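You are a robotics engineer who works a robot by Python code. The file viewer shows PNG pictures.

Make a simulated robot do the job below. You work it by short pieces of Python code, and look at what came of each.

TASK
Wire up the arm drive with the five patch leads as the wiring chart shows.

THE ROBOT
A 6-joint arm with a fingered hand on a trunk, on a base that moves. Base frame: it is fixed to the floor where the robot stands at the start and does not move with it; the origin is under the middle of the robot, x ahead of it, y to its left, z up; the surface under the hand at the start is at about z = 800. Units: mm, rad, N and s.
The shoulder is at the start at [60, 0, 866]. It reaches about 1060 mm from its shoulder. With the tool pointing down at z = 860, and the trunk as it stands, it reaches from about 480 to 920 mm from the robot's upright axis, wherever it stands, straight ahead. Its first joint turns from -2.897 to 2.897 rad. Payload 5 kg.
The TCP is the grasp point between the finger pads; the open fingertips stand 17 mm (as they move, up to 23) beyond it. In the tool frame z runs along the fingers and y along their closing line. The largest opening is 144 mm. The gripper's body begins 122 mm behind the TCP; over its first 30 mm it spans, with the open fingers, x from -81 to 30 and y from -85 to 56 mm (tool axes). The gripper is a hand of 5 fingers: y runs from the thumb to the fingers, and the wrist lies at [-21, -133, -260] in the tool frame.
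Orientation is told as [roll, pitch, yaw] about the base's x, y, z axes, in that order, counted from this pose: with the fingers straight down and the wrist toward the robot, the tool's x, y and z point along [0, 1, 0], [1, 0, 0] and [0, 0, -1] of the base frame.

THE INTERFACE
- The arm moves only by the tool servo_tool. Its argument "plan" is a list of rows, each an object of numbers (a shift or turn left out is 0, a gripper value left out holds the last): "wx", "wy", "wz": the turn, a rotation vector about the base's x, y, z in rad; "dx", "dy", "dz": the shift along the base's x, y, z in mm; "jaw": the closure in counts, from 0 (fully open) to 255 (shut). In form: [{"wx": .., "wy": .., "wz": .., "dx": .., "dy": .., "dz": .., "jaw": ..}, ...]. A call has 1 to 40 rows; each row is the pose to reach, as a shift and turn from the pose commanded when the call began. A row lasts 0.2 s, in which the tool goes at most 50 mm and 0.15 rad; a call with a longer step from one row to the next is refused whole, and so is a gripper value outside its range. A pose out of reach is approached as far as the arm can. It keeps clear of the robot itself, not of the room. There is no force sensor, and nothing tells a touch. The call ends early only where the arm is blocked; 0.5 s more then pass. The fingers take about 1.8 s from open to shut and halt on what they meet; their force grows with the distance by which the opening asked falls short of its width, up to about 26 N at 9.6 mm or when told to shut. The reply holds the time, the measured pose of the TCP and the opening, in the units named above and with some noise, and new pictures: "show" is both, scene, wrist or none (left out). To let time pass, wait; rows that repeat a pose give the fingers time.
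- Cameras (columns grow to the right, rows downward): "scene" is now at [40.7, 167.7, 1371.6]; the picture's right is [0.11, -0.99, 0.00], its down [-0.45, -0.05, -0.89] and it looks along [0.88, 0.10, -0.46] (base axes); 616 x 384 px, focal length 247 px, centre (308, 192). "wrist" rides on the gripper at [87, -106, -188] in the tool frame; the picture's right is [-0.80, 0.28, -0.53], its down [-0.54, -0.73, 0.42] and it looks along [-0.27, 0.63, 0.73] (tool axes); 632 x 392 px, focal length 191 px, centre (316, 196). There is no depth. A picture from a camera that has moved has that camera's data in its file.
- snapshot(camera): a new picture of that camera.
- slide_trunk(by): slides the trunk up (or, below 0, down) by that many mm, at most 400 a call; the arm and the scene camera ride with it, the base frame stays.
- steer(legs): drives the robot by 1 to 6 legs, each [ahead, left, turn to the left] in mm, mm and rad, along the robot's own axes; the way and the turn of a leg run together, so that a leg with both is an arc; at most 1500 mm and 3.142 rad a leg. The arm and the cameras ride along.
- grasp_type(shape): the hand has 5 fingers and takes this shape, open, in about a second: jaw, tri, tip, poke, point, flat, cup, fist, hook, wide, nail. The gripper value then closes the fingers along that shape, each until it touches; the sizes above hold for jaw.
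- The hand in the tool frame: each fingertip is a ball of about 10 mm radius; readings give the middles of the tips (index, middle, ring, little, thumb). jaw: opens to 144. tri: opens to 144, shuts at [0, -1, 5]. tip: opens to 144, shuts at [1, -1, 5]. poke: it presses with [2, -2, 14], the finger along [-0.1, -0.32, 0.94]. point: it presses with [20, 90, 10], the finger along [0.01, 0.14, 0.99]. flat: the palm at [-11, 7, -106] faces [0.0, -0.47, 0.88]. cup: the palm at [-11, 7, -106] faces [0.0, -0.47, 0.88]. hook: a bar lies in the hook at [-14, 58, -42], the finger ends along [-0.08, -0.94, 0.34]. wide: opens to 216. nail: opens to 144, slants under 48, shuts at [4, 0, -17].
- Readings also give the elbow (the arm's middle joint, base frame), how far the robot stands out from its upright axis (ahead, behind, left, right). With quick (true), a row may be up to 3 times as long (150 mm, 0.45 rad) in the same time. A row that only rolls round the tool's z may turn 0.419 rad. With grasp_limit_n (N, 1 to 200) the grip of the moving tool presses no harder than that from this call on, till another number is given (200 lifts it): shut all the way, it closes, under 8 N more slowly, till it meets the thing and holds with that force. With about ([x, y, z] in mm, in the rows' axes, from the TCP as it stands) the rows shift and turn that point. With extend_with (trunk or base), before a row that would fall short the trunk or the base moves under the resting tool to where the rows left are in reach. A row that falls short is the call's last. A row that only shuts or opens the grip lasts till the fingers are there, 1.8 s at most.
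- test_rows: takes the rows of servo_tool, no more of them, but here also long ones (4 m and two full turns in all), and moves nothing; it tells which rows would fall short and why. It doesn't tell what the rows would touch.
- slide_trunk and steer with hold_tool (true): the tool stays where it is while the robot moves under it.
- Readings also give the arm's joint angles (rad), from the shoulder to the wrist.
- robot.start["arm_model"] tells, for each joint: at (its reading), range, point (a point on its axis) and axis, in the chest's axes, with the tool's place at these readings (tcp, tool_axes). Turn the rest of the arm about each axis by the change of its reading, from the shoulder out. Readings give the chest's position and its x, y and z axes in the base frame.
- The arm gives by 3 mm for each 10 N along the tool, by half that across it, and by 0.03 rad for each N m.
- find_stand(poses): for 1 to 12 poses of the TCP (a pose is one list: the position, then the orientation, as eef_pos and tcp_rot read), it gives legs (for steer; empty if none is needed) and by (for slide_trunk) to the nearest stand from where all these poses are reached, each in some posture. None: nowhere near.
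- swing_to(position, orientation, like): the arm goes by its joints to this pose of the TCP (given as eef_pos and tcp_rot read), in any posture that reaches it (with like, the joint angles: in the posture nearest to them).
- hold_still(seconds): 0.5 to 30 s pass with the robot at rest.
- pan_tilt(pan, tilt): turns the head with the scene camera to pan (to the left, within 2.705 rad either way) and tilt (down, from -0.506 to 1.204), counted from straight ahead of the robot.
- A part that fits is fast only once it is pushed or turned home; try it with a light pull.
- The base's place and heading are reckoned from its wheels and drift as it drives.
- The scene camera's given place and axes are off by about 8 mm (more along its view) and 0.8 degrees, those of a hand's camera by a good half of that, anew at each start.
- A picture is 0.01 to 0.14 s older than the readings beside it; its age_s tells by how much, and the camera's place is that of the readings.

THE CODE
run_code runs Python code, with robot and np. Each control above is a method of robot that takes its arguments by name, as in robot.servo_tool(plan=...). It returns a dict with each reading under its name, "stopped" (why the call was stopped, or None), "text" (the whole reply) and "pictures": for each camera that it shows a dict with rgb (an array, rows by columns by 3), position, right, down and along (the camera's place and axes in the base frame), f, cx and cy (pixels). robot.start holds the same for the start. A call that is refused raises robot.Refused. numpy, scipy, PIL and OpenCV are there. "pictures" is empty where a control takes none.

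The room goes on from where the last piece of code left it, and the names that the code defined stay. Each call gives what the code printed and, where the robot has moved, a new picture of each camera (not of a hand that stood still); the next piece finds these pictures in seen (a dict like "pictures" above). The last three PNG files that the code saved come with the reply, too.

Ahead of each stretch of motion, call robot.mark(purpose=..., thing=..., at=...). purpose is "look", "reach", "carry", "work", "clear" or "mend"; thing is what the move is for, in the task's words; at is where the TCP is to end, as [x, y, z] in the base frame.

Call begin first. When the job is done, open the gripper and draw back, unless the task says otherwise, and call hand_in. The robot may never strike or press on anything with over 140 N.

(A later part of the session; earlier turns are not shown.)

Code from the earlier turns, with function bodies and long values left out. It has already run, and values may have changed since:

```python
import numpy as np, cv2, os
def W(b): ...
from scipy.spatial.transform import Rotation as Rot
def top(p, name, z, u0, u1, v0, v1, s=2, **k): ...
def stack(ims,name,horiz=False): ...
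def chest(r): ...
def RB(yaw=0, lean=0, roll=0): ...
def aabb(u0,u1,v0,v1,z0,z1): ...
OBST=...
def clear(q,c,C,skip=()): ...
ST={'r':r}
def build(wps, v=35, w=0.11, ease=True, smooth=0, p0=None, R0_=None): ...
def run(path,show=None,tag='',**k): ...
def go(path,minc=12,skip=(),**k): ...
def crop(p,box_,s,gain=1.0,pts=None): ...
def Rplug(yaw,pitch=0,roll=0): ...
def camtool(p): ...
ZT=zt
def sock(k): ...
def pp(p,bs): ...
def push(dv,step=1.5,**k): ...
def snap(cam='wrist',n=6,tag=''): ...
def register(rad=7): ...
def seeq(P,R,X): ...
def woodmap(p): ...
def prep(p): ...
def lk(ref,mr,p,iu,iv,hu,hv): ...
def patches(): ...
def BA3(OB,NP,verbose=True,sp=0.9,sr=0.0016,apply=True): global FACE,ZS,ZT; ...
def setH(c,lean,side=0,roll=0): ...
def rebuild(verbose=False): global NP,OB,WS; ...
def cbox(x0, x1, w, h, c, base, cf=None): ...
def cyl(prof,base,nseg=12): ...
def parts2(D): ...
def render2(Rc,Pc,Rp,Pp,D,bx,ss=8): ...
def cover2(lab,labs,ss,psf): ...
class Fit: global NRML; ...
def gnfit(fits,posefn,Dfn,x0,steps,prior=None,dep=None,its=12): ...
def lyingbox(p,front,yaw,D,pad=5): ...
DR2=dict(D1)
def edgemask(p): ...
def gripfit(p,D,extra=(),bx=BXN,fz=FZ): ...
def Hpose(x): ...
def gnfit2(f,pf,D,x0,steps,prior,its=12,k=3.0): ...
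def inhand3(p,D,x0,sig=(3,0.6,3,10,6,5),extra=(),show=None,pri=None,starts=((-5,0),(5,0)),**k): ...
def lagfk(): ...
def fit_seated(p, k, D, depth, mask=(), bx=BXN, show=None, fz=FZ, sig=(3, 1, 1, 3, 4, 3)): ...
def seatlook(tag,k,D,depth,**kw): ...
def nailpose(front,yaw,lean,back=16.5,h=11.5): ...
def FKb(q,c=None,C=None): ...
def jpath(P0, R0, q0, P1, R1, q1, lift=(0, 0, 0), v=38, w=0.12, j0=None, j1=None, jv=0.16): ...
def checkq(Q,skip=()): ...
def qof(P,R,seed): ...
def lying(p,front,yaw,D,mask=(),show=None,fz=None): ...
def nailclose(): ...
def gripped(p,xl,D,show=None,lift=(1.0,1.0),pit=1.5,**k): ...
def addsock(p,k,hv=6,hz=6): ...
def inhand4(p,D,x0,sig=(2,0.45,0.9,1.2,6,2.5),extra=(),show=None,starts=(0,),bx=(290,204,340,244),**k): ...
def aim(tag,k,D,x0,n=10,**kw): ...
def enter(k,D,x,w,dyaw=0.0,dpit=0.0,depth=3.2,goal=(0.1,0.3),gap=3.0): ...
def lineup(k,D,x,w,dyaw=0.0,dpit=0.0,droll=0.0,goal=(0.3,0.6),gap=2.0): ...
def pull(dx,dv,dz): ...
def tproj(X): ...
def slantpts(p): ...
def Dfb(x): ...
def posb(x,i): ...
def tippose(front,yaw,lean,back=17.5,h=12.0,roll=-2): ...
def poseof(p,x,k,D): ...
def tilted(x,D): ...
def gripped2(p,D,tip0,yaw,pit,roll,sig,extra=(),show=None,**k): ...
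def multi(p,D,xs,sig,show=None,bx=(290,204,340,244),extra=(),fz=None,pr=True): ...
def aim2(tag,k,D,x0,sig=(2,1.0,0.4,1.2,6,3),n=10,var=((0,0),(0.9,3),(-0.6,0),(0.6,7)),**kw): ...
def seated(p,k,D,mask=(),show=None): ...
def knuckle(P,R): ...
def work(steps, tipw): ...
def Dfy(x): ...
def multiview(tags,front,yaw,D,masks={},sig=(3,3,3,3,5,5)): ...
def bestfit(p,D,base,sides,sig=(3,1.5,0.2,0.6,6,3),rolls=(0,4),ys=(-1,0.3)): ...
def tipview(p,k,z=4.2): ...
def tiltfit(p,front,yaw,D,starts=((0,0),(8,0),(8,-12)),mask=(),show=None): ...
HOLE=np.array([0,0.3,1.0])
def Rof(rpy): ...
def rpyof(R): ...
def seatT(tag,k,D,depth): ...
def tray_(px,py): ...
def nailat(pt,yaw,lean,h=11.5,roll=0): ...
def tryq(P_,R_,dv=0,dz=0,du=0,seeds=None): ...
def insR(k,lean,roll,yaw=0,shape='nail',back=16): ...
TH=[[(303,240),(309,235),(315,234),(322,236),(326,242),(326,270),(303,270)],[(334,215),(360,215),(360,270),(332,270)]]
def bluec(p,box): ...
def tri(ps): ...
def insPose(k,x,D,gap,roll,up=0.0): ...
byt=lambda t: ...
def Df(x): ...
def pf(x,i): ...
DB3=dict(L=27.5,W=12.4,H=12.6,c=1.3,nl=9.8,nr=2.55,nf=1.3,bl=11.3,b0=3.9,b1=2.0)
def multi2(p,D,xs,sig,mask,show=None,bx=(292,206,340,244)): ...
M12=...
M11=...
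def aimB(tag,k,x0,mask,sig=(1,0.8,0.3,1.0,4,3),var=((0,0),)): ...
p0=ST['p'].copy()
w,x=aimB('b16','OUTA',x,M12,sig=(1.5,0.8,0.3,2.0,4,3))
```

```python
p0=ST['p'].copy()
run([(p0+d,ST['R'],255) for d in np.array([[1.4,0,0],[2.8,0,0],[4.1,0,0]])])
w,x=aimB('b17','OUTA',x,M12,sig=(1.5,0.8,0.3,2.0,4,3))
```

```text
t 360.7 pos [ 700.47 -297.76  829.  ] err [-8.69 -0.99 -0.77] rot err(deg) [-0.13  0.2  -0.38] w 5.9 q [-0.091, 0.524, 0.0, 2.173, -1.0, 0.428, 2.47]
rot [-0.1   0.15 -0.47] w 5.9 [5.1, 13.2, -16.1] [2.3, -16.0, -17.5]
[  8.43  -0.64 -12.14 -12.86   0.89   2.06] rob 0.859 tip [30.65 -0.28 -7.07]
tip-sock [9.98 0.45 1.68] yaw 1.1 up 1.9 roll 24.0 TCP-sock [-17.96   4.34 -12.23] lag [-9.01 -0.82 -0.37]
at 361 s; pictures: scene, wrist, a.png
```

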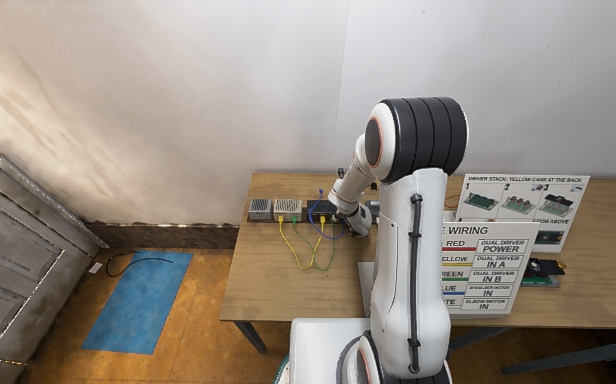

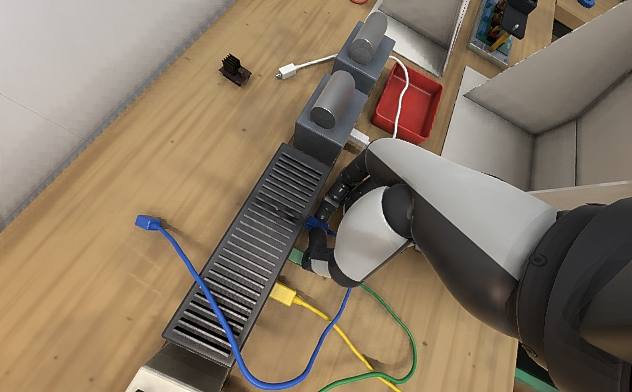

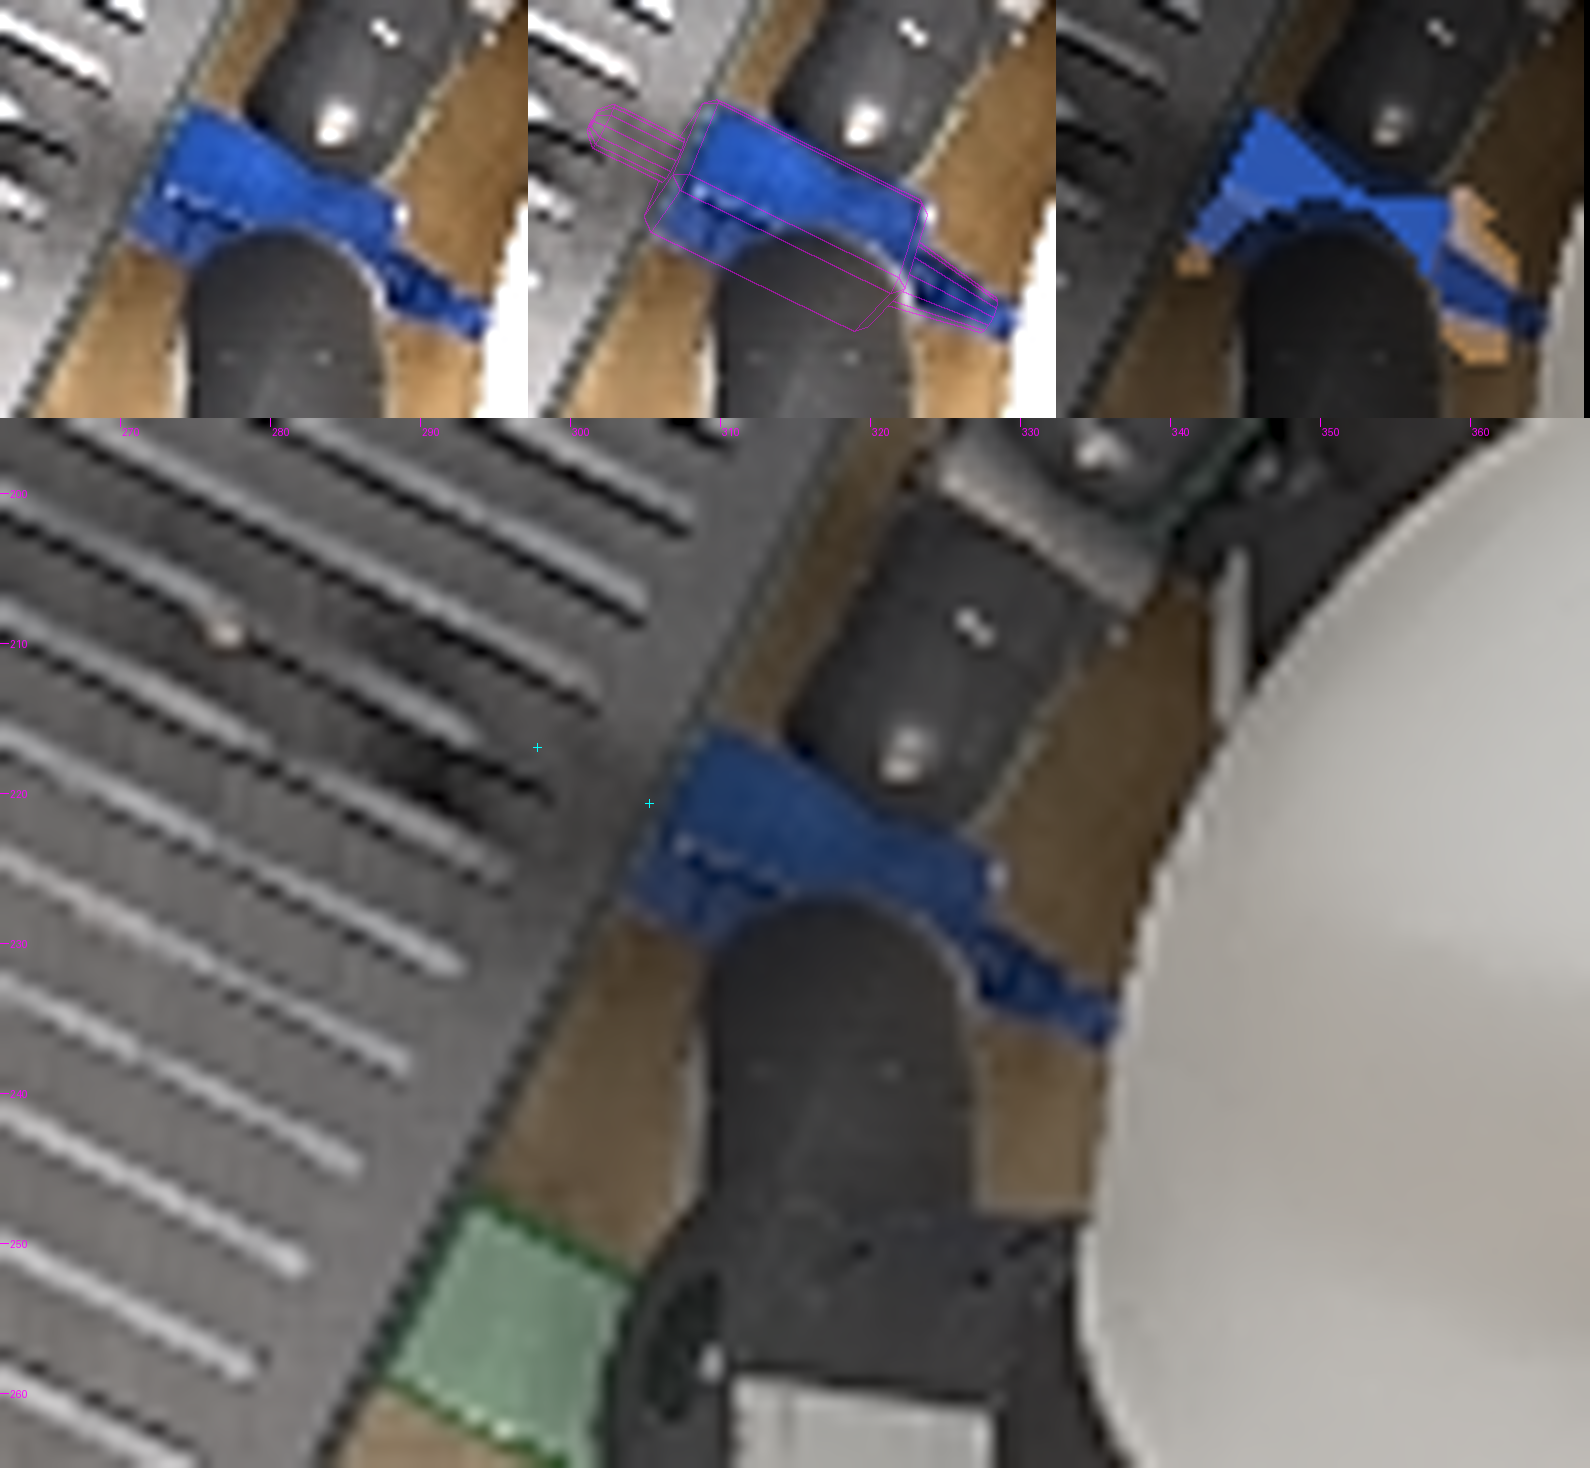

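```python
pull(-(6.1+3.7),-0.8,0)
w,x=aimB('b18','OUTA',x,M12,sig=(1.5,0.8,0.3,2.0,4,3))
sh=[];WA=lying(w,[858.5,-507.7],62,DB3,show=sh);lying(byt('b12'),[858.5,-507.7],62,DB3,show=sh);lying(byt('b11'),[858.5,-507.7],62,DB3);stack(sh,'c.png')
top(w,'b.png',ZT+6,560,1020,-120,-800,s=2.4)
```

```text
t 362.0 pos [ 697.57 -297.13  829.2 ] err [-1.79  0.45 -0.57] rot err(deg) [ 0.1   0.1  -0.25] w 6.0 q [-0.091, 0.515, 0.0, 2.185, -1.011, 0.419, 2.482]
rot [-0.01  0.07 -0.18] w 6.0 [5.1, 13.2, -16.1] [4.4, -16.7, -18.3]
[  9.68  -0.49 -12.07 -11.76   3.32   2.68] rob 0.775 tip [31.97  0.83 -7.43]
tip-sock [9.25 0.33 2.6 ] yaw -1.2 up 2.1 roll 24.8 TCP-sock [-19.94   5.31 -11.58] lag [-1.19  0.95  0.24]
lying [ 860.01 -505.9    62.5 ] rob 0.84
lying [ 860.06 -506.3    61.62] rob 1.02
lying [ 856.94 -512.98   60.64] rob 2.53
at 362 s; pictures: scene, wrist, a.png, c.png, b.png
```

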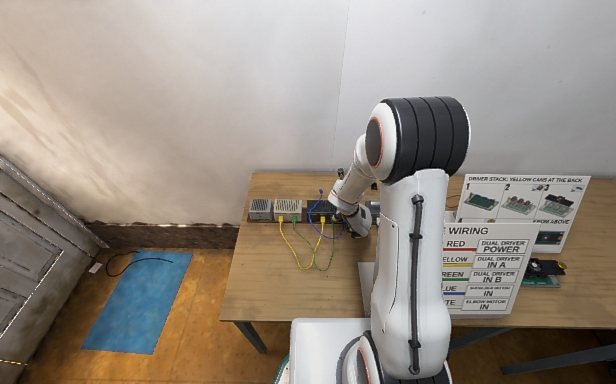

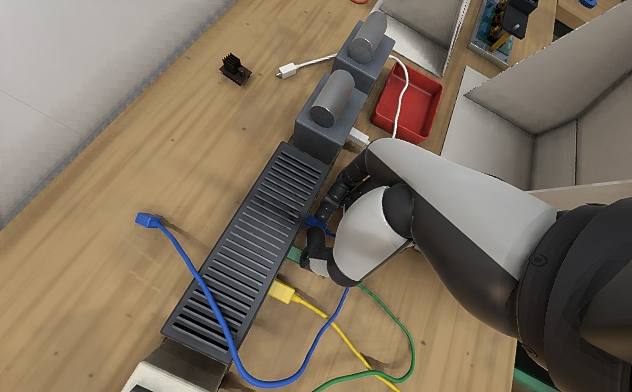

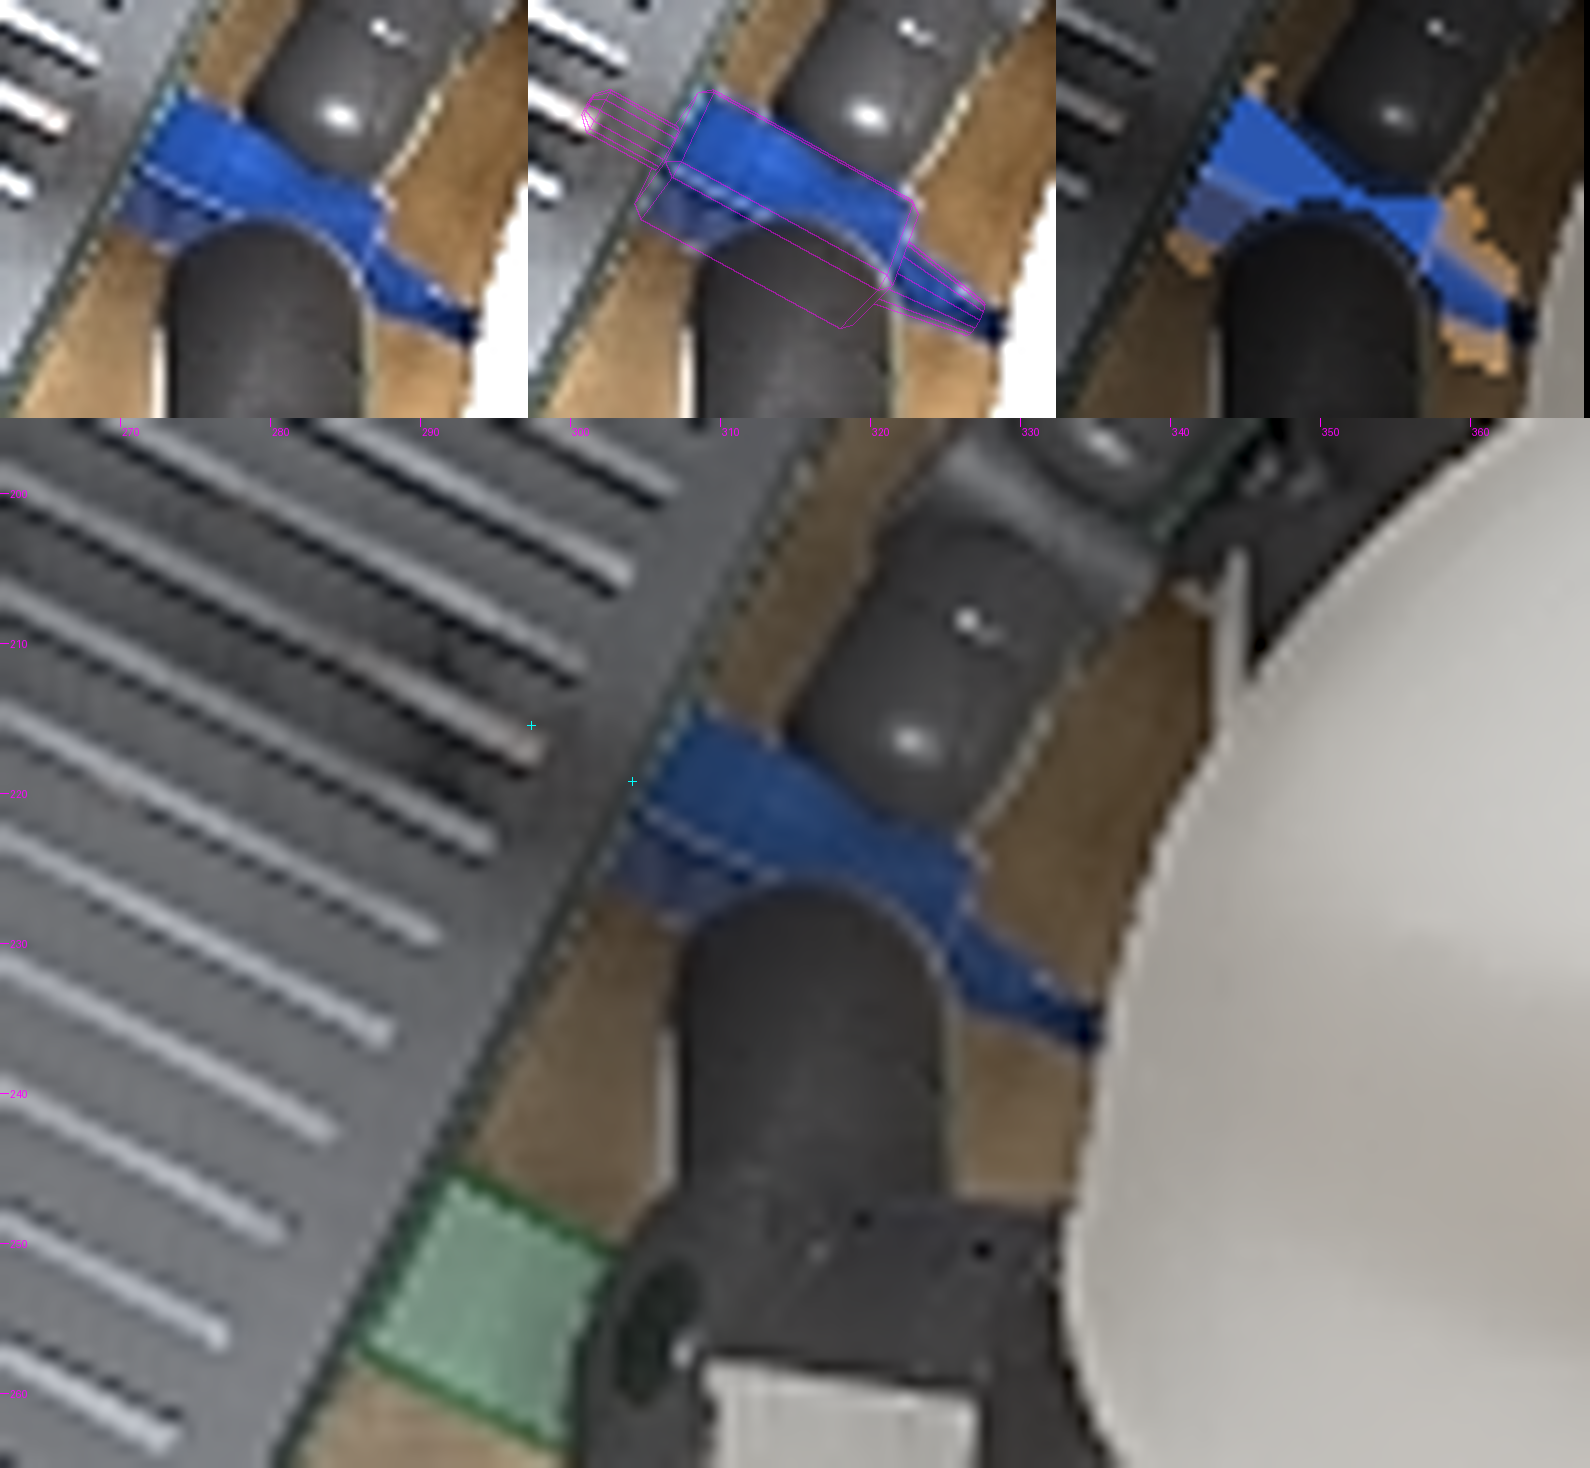

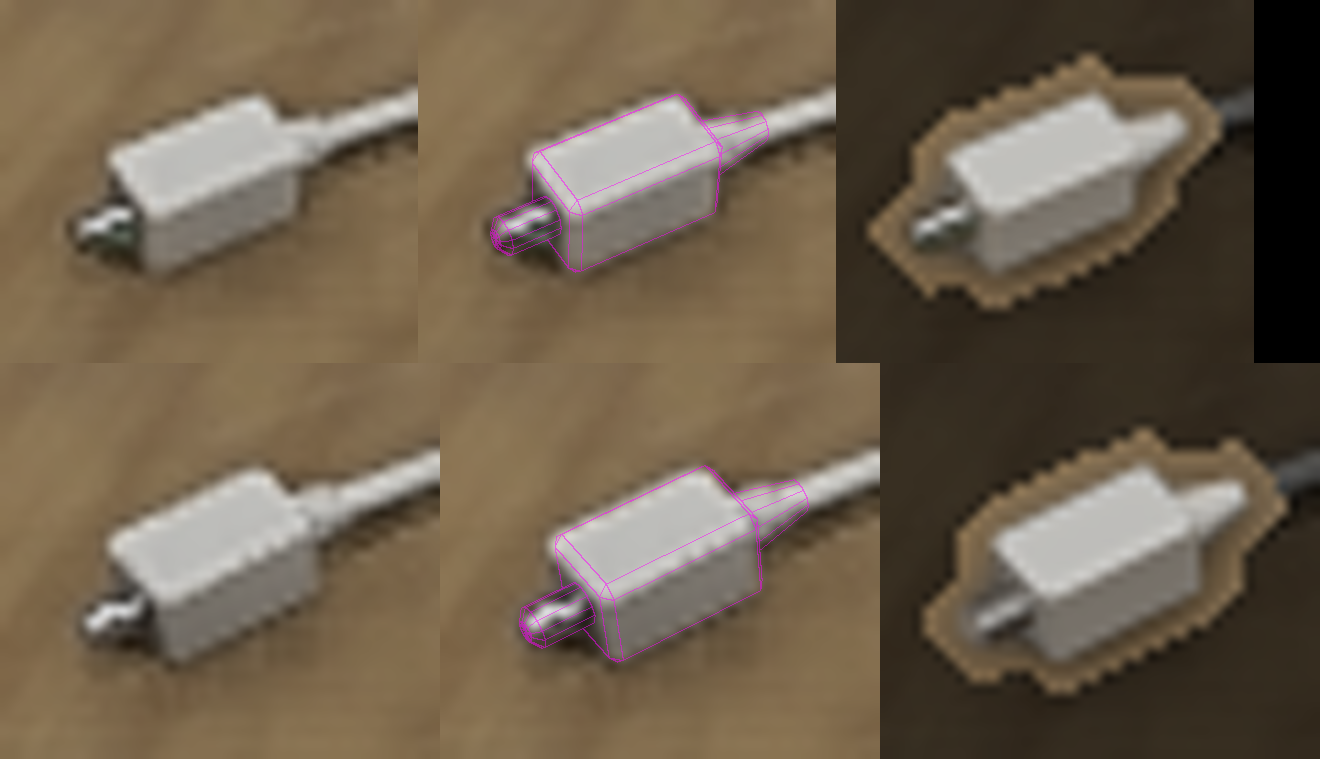

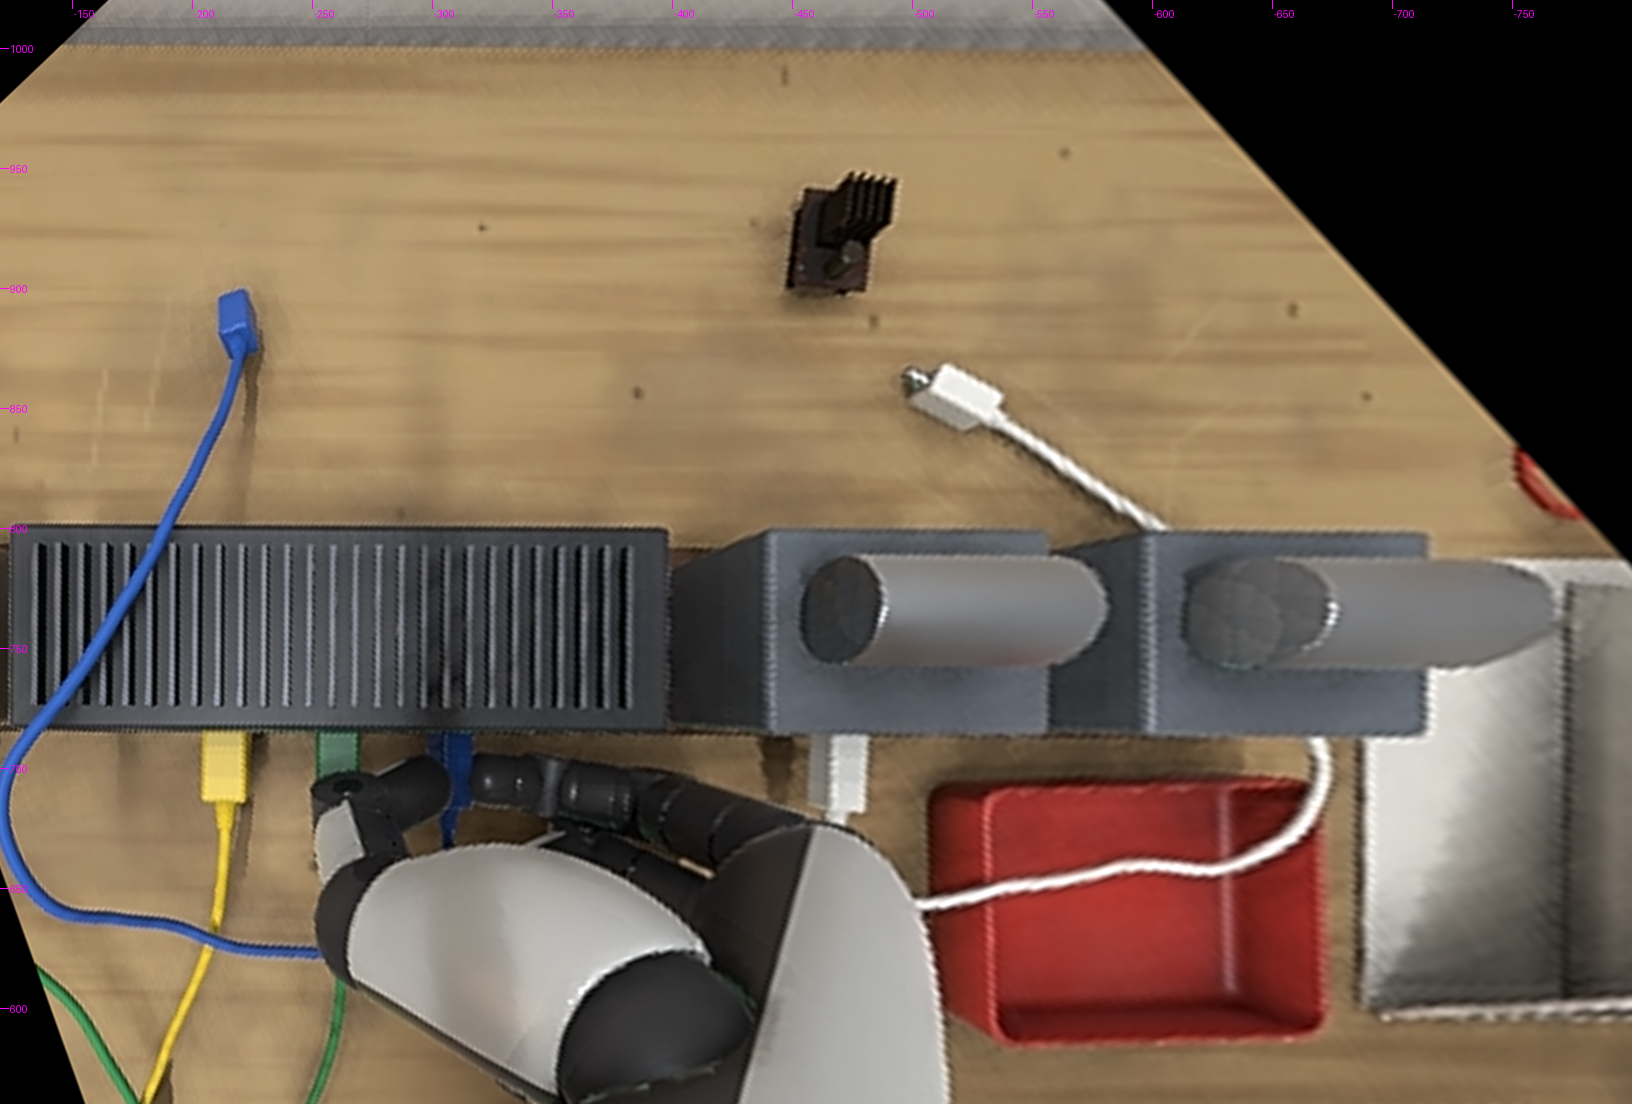

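```python
OBST.pop('mot',None);OBST['motE']=aabb(717,785,-399,-484,800,864);OBST['motS']=aabb(716,784,-519,-604,800,864);OBST['heat']=aabb(896,945,-446,-484,800,838)
c,C=chest(ST['r']);print(OBST['motE'])
WF=np.array([860.0,-506.1,0]);hd=Rplug(62)[:,0]
for d,back,yaw,lean in [((0,0),17,62,-16),((0,0),17,62,-8),((0,0),18,55,-10),((0,0),19,48,-8),((0,0),19,45,0),((12,-6),17,56,-15),((20,-10),17,52,-15)]:
    P_,R_=nailat(WF-back*hd+[d[0],d[1],0],yaw,lean);print(d,yaw,lean,tryq(P_,R_))
print(ST['r']['joint angles'])
```

```text
(array([ 751. , -441.5,  832. ]), array([34. , 42.5, 32. ]), array([[1., 0., 0.],
       [0., 1., 0.],
       [0., 0., 1.]]))
(0, 0) 62 -16 [([0.43, 0.89, 0.0, 1.69, -0.96, -0.25, 1.3], [(-1, 'motS'), (3, 'motc'), (9, 'motE')]), ([0.43, 0.89, 0.0, 1.69, 2.06, 0.25, -1.97], [(-1, 'motS'), (3, 'motc'), (9, 'motE')])]
(0, 0) 62 -8 [([0.37, 0.87, 0.0, 1.69, -0.44, -0.1, 0.67], [(4, 'motE'), (7, 'motc'), (8, 'motS')]), ([0.38, 0.87, 0.0, 1.69, 2.65, 0.1, -2.52], [(4, 'motE'), (7, 'motc'), (8, 'motS')])]
(0, 0) 55 -10 [([0.36, 0.87, 0.0, 1.71, 0.22, -0.12, 0.15], [(1, 'motE'), (8, 'motc'), (12, 'motS')])]
(0, 0) 48 -8 [([0.32, 0.86, 0.0, 1.71, 1.16, -0.19, -0.64], [(1, 'motE'), (8, 'motS'), (11, 'motc')]), ([0.32, 0.86, 0.0, 1.71, -2.08, 0.19, 2.41], [(1, 'motE'), (8, 'motS'), (11, 'motc')])]
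(0, 0) 45 0 [([0.25, 0.88, 0.0, 1.65, 1.79, -0.37, -1.16], [(8, 'motE'), (16, 'motS'), (21, 'motc')]), ([0.25, 0.88, 0.0, 1.65, -1.54, 0.37, 1.8], [(8, 'motE'), (16, 'motS'), (21, 'motc')])]
(12, -6) 56 -15 [([0.4, 0.9, 0.0, 1.66, -0.62, -0.16, 1.01], [(8, 'motS'), (11, 'motc'), (13, 'motE')]), ([0.4, 0.9, 0.0, 1.66, 2.45, 0.16, -2.21], [(8, 'motS'), (11, 'motc'), (13, 'motE')])]
(20, -10) 52 -15 [([0.38, 0.91, 0.0, 1.64, -0.24, -0.12, 0.68], [(13, 'motc'), (16, 'motS'), (19, 'motE')]), ([0.38, 0.91, 0.0, 1.64, 2.84, 0.12, -2.52], [(13, 'motc'), (16, 'motS'), (19, 'motE')])]
[-0.091, 0.515, 0.0, 2.185, -1.011, 0.419, 2.482]
at 362 s; pictures: none, as the robot has not moved
```

```python
pin0=WF-19.5*hd;pin1=np.array([886,-548,0.])
q=np.array([0.25,0.88,0,1.65,-1.54,0.37,1.8])
for y0,l0,y1,l1 in [(42,3,33,-14),(42,3,28,-14),(42,3,33,-10)]:
    print(y0,l0,y1,l1)
    for t in np.linspace(0,1,5):
        P_,R_=nailat(pin0+(pin1-pin0)*t,y0+(y1-y0)*t,l0+(l1-l0)*t**1.3,h=12.9);q_=qof(P_,R_,q);print('  ',q_,clear(q_,c,C)[:2])
```

```text
42 3 33 -14
   [ 0.22  0.9   0.    1.61 -1.43  0.47  1.67] [(12, 'motE', 'hand'), (18, 'motS', 'hand')]
   [ 0.24  0.91  0.    1.59 -1.42  0.45  1.71] [(20, 'motE', 'hand'), (20, 'motS', 'hand')]
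   [ 0.26  0.92  0.    1.58 -1.44  0.4   1.82] [(21, 'motS', 'hand'), (27, 'motE', 'hand')]
   [ 0.28  0.92  0.    1.58 -1.53  0.34  2.  ] [(21, 'motS', 'hand'), (28, 'motc', 'flange')]
   [ 0.31  0.93  0.    1.58 -1.73  0.28  2.29] [(20, 'motS', 'hand'), (24, 'motc', 'flange')]
42 3 28 -14
   [ 0.22  0.9   0.    1.61 -1.43  0.47  1.67] [(12, 'motE', 'hand'), (18, 'motS', 'hand')]
   [ 0.23  0.91  0.    1.58 -1.41  0.47  1.71] [(19, 'motS', 'hand'), (21, 'motE', 'hand')]
   [ 0.25  0.92  0.    1.57 -1.42  0.44  1.82] [(19, 'motS', 'hand'), (29, 'motE', 'hand')]
   [ 0.27  0.93  0.    1.57 -1.49  0.39  1.99] [(18, 'motS', 'hand'), (29, 'motc', 'flange')]
   [ 0.28  0.94  0.    1.57 -1.63  0.35  2.24] [(16, 'motS', 'hand'), (25, 'motc', 'flange')]
42 3 33 -10
   [ 0.22  0.9   0.    1.61 -1.43  0.47  1.67] [(12, 'motE', 'hand'), (18, 'motS', 'hand')]
   [ 0.23  0.91  0.    1.58 -1.41  0.46  1.69] [(21, 'motE', 'hand'), (21, 'motS', 'hand')]
   [ 0.25  0.92  0.    1.56 -1.4   0.43  1.75] [(23, 'motS', 'hand'), (28, 'motE', 'hand')]
   [ 0.27  0.93  0.    1.55 -1.43  0.39  1.85] [(24, 'motS', 'hand'), (33, 'motc', 'flange')]
   [ 0.29  0.94  0.    1.54 -1.5   0.35  2.  ] [(25, 'motS', 'hand'), (32, 'motc', 'flange')]
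at 362 s; pictures: none, as the robot has not moved
```

```python
p0=ST['p'].copy();Rn=ST['R'].copy();up=np.array([-0.05,-0.37,0.93])
robot.mark(purpose='clear',thing='blue lead plug in DUAL DRIVER OUT A',at=W(p0+up*30).tolist())
run([(p0,Rn,222)])
P1,R1=nailat(pin0,42,3,h=12.8)
robot.mark(purpose='reach',thing='white lead, free plug',at=W(P1).tolist())
path=build([(p0+up*28,Rn,220,14),(p0+up*80+[5,0,0],Rn,215),(np.array([790,-440,945.]),RB(25,-5,8),208),(P1+[3,0,110],R1,200),(P1+[1.5,-0.5,34],R1,200,22)],smooth=1)
go(path,minc=5)
w=snap('wrist',8,'w1');register();rebuild();tp,tR=camtool(w);ft=np.array(ST['r']['fingertips']);print('BA-cmd',tp-ST['p'],Rot.from_matrix(tR@ST['R'].T).as_rotvec(degrees=True),ft[0],ft[4])
tips=[tp+tR@ft[0],tp+tR@ft[4]];print(tips)
sh=[];WA=lying(w,WF[:2],62,DB3,mask=TH,show=sh)
stack(sh+[crop(w,(220,160,440,330),7,1.2,pts=pp(w,[[t[0],t[1],ZT] for t in tips]))],'a.png')
```

```text
t 363.6 pos [ 696.86 -298.4   829.8 ] err [-2.5  -0.83  0.03] rot err(deg) [-0.   -0.11 -0.39] w 19.2 q [-0.091, 0.515, 0.0, 2.19, -1.019, 0.417, 2.492]
rows 17 maxdq 0.15 qend [ 0.22  0.83  0.    1.62 -1.33  0.49  1.55] bad [] {'dev': (9, 'hand', 0), 'motE': (19, 'hand', 0), 'motc': (32, 'hand', 4), 'chart': (63, 'wrist', 2), 'motS': (35, 'hand', 15), 'heat': (66, 'hand', 16)}
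t 367.4 pos [ 847.34 -526.58  830.4 ] err [-2.2   0.83  0.56] rot err(deg) [ 0.13 -0.14 -0.27] w 29.9 q [0.22, 0.824, 0.0, 1.635, -1.342, 0.492, 1.569]
register n 98 shift [-0.8   0.85] deg -0.059 res 0.72
BA-cmd [-1.19  0.22 -0.46] [ 0.1  -0.14 -0.26] [  3.4  25.9 -16.1] [  2.4 -25.6 -18.3]
[array([ 867.69, -543.64,  845.3 ]), array([ 832.78, -505.76,  847.53])]
lying [ 860.27 -505.3    61.86] rob 0.83
at 367 s; pictures: scene, wrist, a.png
```

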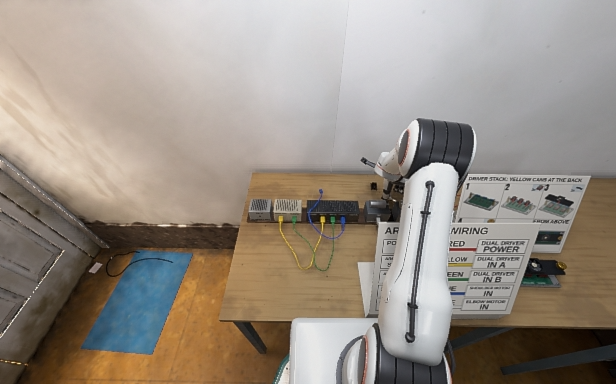

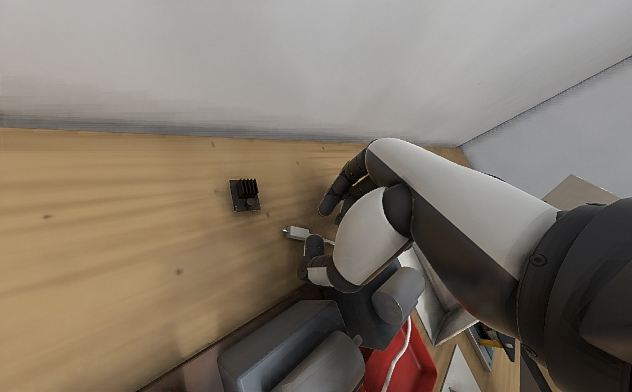

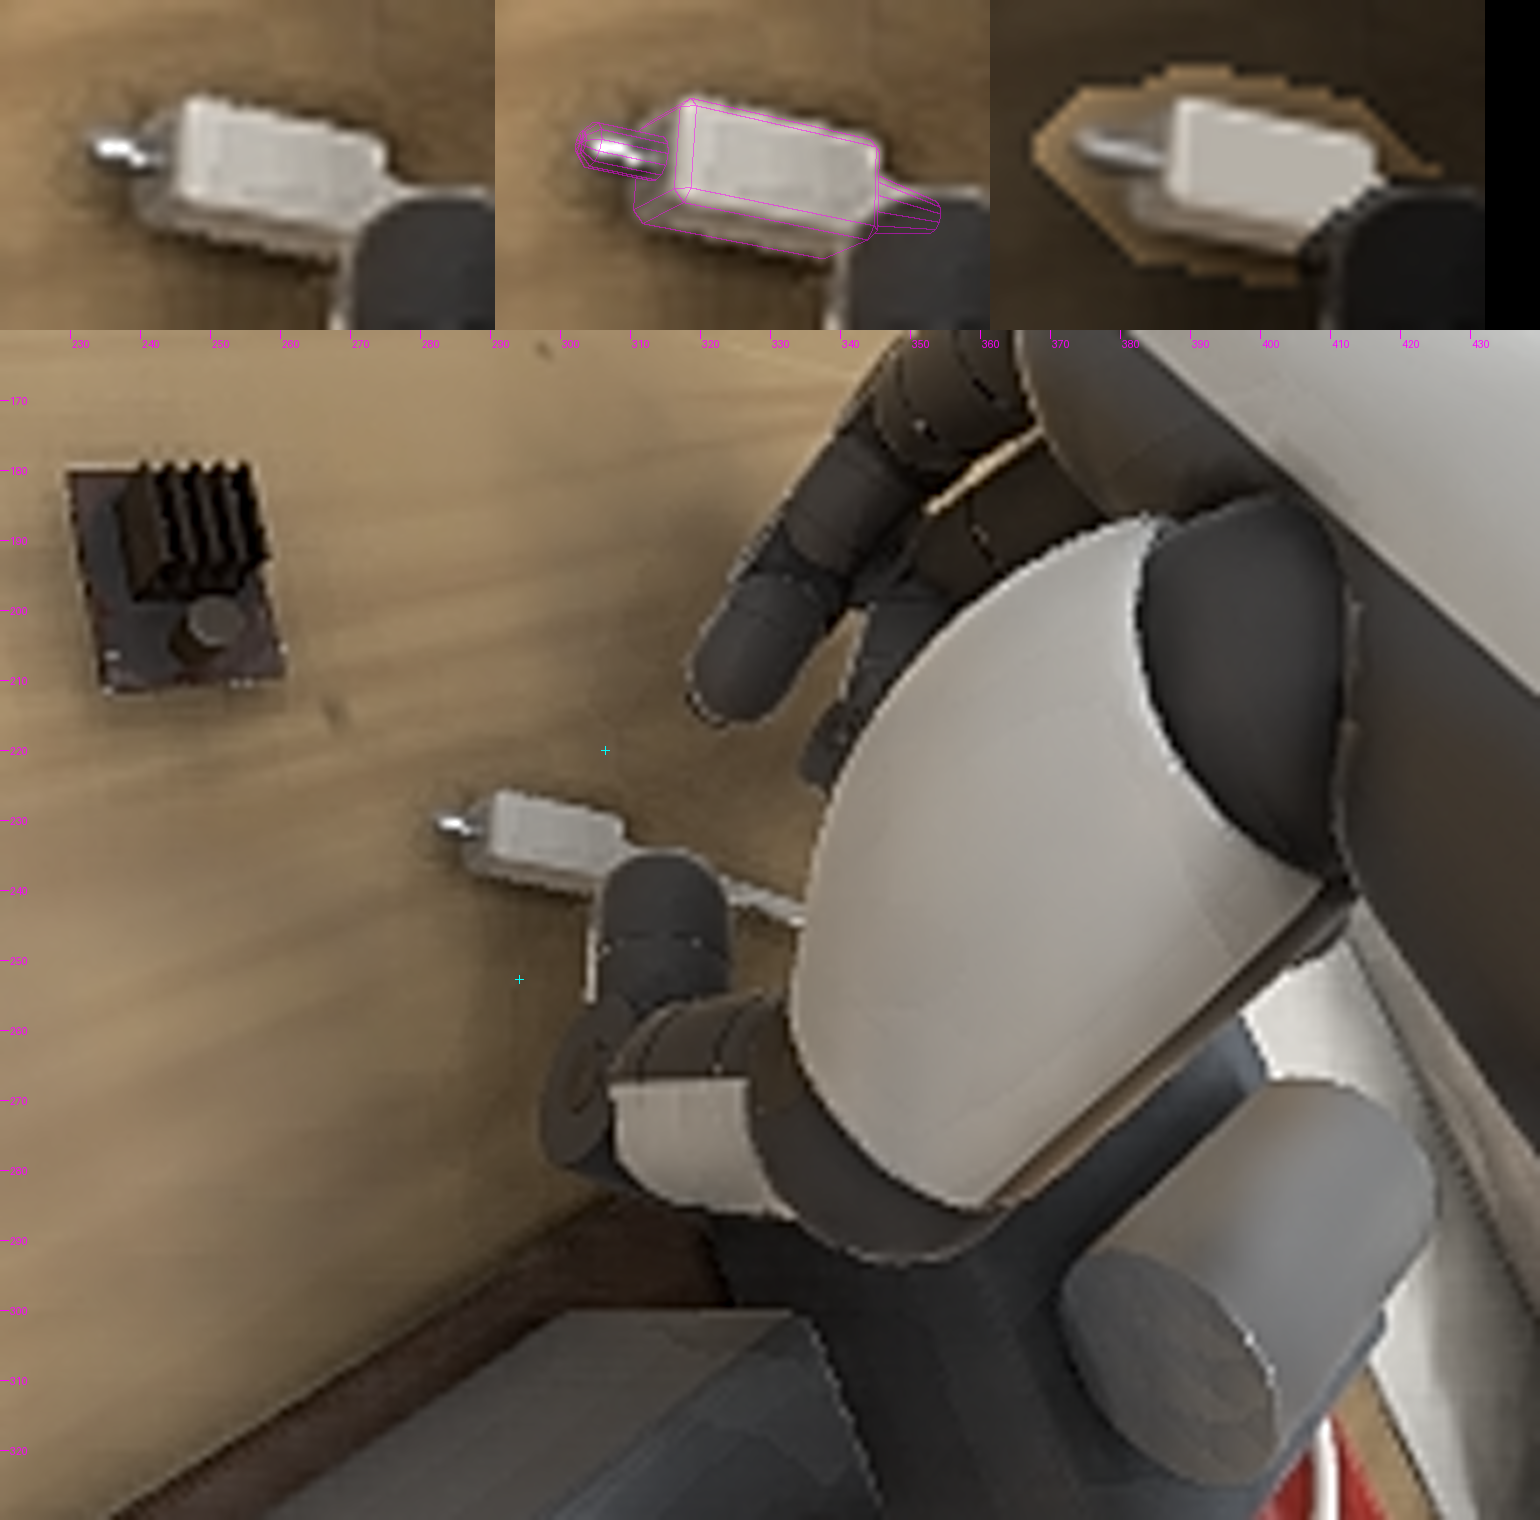

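```python
comp=np.array([1.3,-0.2,0.3])
Pa,Ra=nailat(pin0+[1.5,0,0],42,3,h=12.8)
path=build([(Pa+comp+[0,0,8],Ra,200,14),(Pa+comp,Ra,200,6)],ease=False)
p2=[];a0=pin0+[1.5,0,0];a1=np.array([888,-551,0.])
for t in np.linspace(0,1,9)[1:]:
    P_,R_=nailat(a0+(a1-a0)*t+np.array([1.5,2,0])*4*t*(1-t),42-8*t,3-16.5*t**1.3,h=12.9);p2.append((P_+comp,R_,200))
go(path+p2,minc=3)
w=snap('wrist',8,'w2');rebuild();tp,tR=camtool(w);ft=np.array(ST['r']['fingertips']);print('BA-cmd',tp-ST['p'],ft[0],ft[4])
tips=[tp+tR@ft[0],tp+tR@ft[4]];print(tips)
top(w,'b.png',ZT+10,820,940,-470,-610,s=8)
```

```text
rows 12 maxdq 0.15 qend [ 0.31  0.94  0.    1.56 -1.67  0.27  2.21] bad [] {'motE': (15, 'hand', 3), 'motc': (27, 'flange', 11), 'motS': (21, 'hand', 3), 'heat': (33, 'hand', 11)}
t 370.9 pos [ 887.05 -551.37  795.2 ] err [-3.09  0.23 -0.51] rot err(deg) [ 0.22  0.19 -0.23] w 29.9 q [0.312, 0.935, 0.0, 1.569, -1.672, 0.265, 2.217]
BA-cmd [-2.27  0.27 -0.21] [  3.4  25.9 -16.1] [  2.4 -25.6 -18.3]
[array([ 901.95, -573.15,  811.84]), array([ 872.02, -531.22,  813.96])]
at 371 s; pictures: scene, wrist, b.png
```

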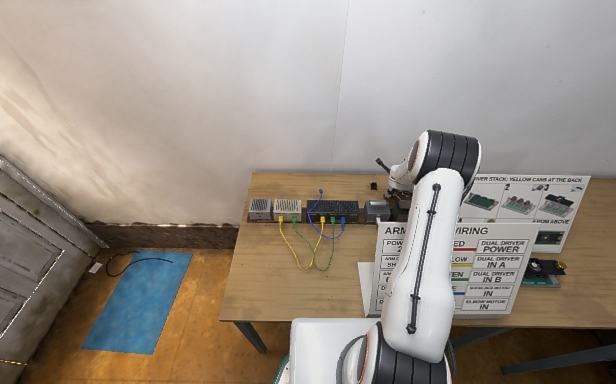

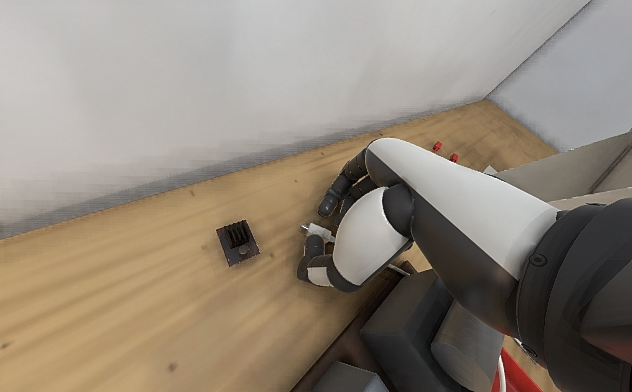

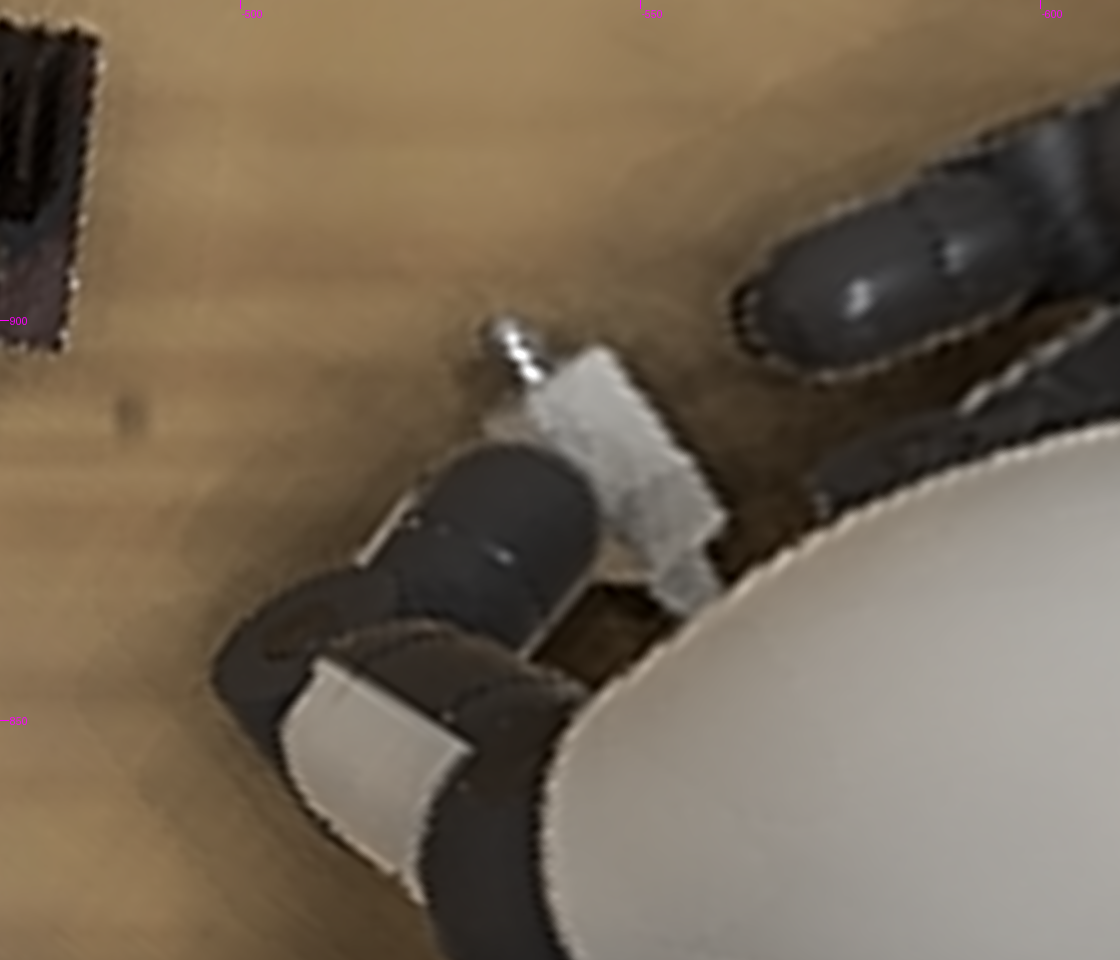

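```python
sh=[];WA=lying(w,[892,-537.5],35,DB3,mask=TH,show=sh);tiltfit(w,WA[:2],WA[2],DB3,starts=((0,0),(4,0)),mask=TH,show=sh);stack(sh,'a.png')
Pn,Rn=nailpose(WA[:2],WA[2]-2,-14,back=17.5,h=11.0);q=qof(Pn,Rn,ST['r']['joint angles']);print(Pn,tp,q,clear(q,*chest(ST['r']))[:3])
```

```text
lying [ 891.98 -537.61   39.02] rob 1.71
[ 892.07 -538.21   38.33    2.31    0.87] z 5.8 rob 1.644
[ 892.03 -538.12   38.32    2.55    1.65] z 5.8 rob 1.642
[ 878.98 -548.41  793.5 ] [ 887.86 -551.33  795.5 ] [ 0.33  0.92  0.    1.61 -1.92  0.22  2.43] [(16, 'motS', 'hand'), (17, 'motc', 'flange'), (32, 'motE', 'hand')]
at 371 s; pictures: a.png
```

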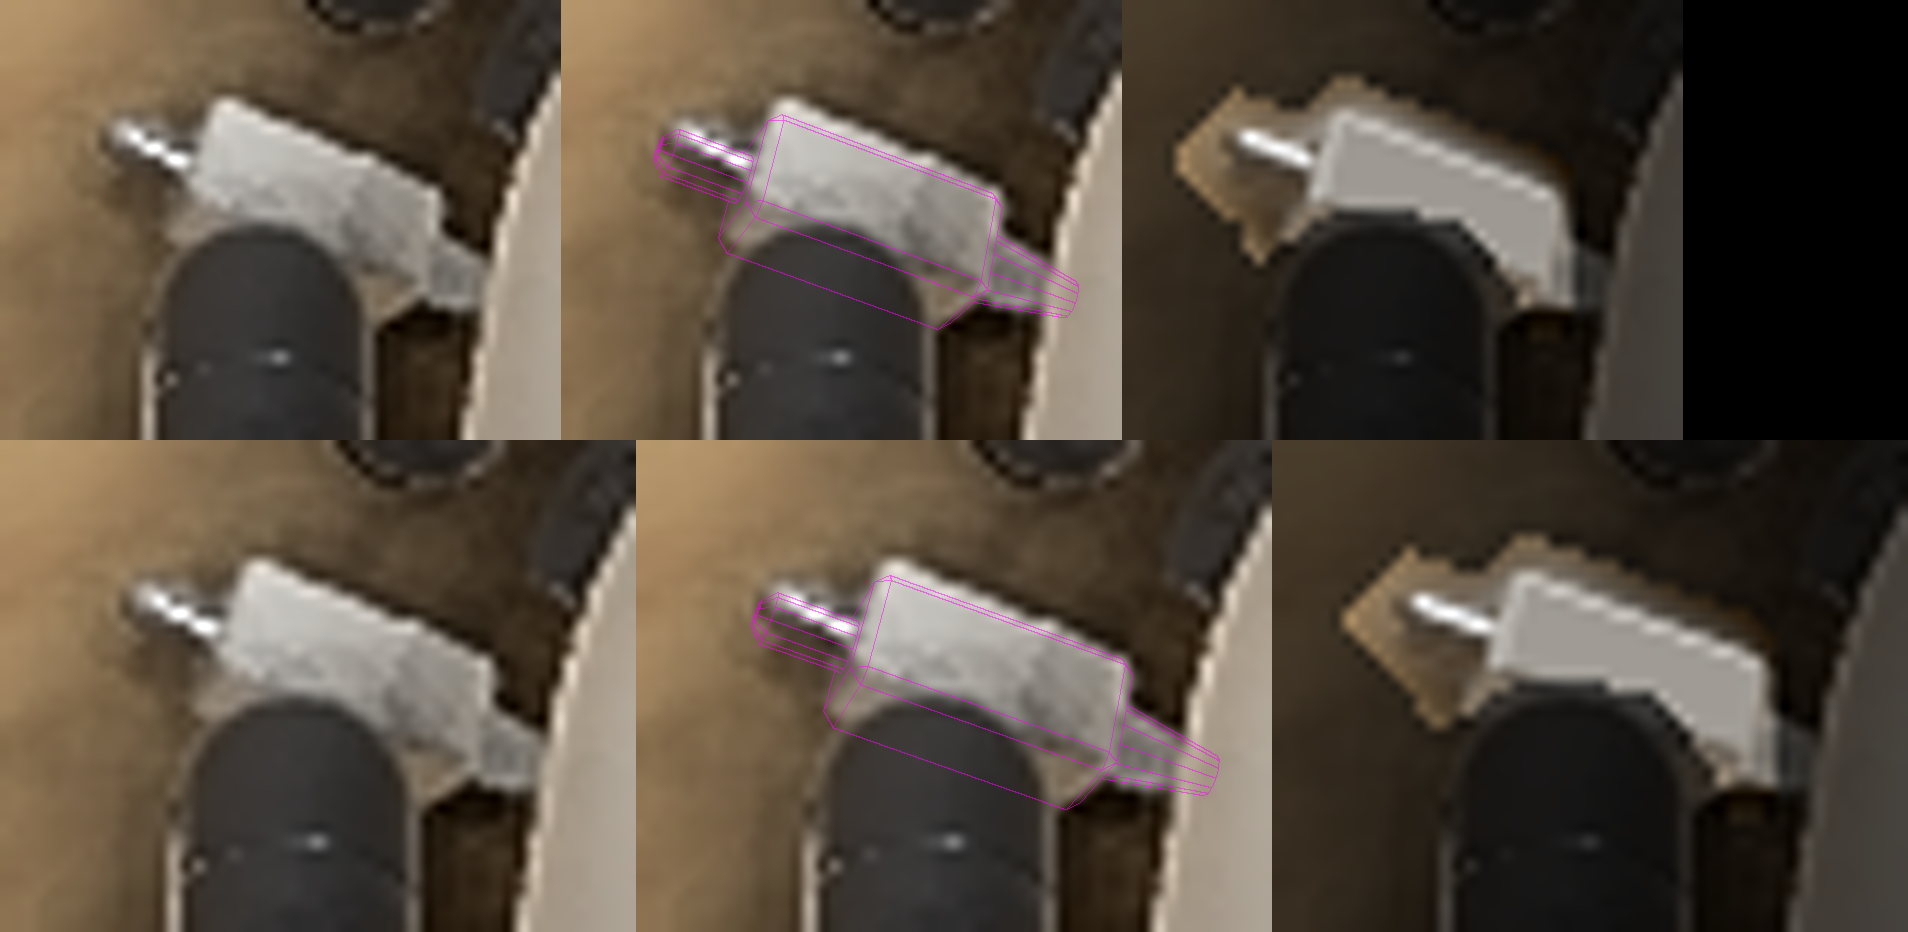

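```python
Pn,Rn=nailpose([893.0,-539.0],34.5,-13.5,back=17.2,h=11.0)
Pc_=Pn+[0.6,-0.2,-1.3]
run([((ST['p']+Pc_)/2+[0,0,1],Rn,206),(Pc_+[0,0,1],Rn,211),(Pc_,Rn,211)])
nailclose()
w=snap('wrist',8,'w3');rebuild();tp,tR=camtool(w);ft=np.array(ST['r']['fingertips']);print('BA-Pn',tp-Pn,'BA-cmd',tp-ST['p'],'tips z',(tp+tR@ft[0])[2]-ZT,(tp+tR@ft[4])[2]-ZT,ft[0],ft[4])
sh=[];zc=(tR.T@(np.r_[tp[:2]+[3,2],ZT+6.6]-tp))
x0=np.array([7.6,-0.3,-12.3,-13.5,-2,0]);o=multi2(w,DB3,[x0,x0+[0,0.8,0,0,3,0]],(2,1,0.4,0.7,4,2),M11,sh);x=o[0][1]
P_,R_=Hpose(x);print('front',tp+tR@P_-[0,0,ZT],'tip',tp+tR@(P_+R_[:,0]*9.8)-[0,0,ZT])
stack(sh+[crop(w,(280,200,350,250),20,1.4)],'a.png')
```

```text
t 372.0 pos [ 879.34 -548.75  792.2 ] err [-0.92  0.58  0.  ] rot err(deg) [ 0.12  0.13 -0.22] w 22.3 q [0.316, 0.925, 0.0, 1.604, -1.791, 0.26, 2.332]
t 372.7 pos [ 878.63 -548.89  794.2 ] err [-1.63  0.44  1.5 ] rot err(deg) [ 0.12  0.13 -0.22] w 12.1 q [0.314, 0.923, 0.0, 1.604, -1.778, 0.26, 2.32]
t 373.6 pos [ 878.21 -549.32  793.2 ] err [-2.05  0.02  0.5 ] rot err(deg) [ 0.22  0.19 -0.22] w 9.7 q [0.314, 0.923, 0.0, 1.606, -1.784, 0.26, 2.325]
BA-Pn [-1.2   0.22 -1.2 ] BA-cmd [-1.8   0.42 -0.4 ] tips z 10.021036536390511 11.466835079321982 [  4.8  14.3 -17. ] [  3.4 -15.7 -18.7]
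[  7.53   0.36 -12.6  -13.72  -3.35  -1.64] rob 1.183 tip [29.64 -0.97 -7.2 ]
[  7.4    1.12 -12.32 -13.63  -1.65  -0.75] rob 1.217 tip [29.54  0.46 -6.95]
front [ 892.6  -538.84    6.39] tip [ 900.35 -532.85    6.36]
at 374 s; pictures: scene, wrist, a.png
```

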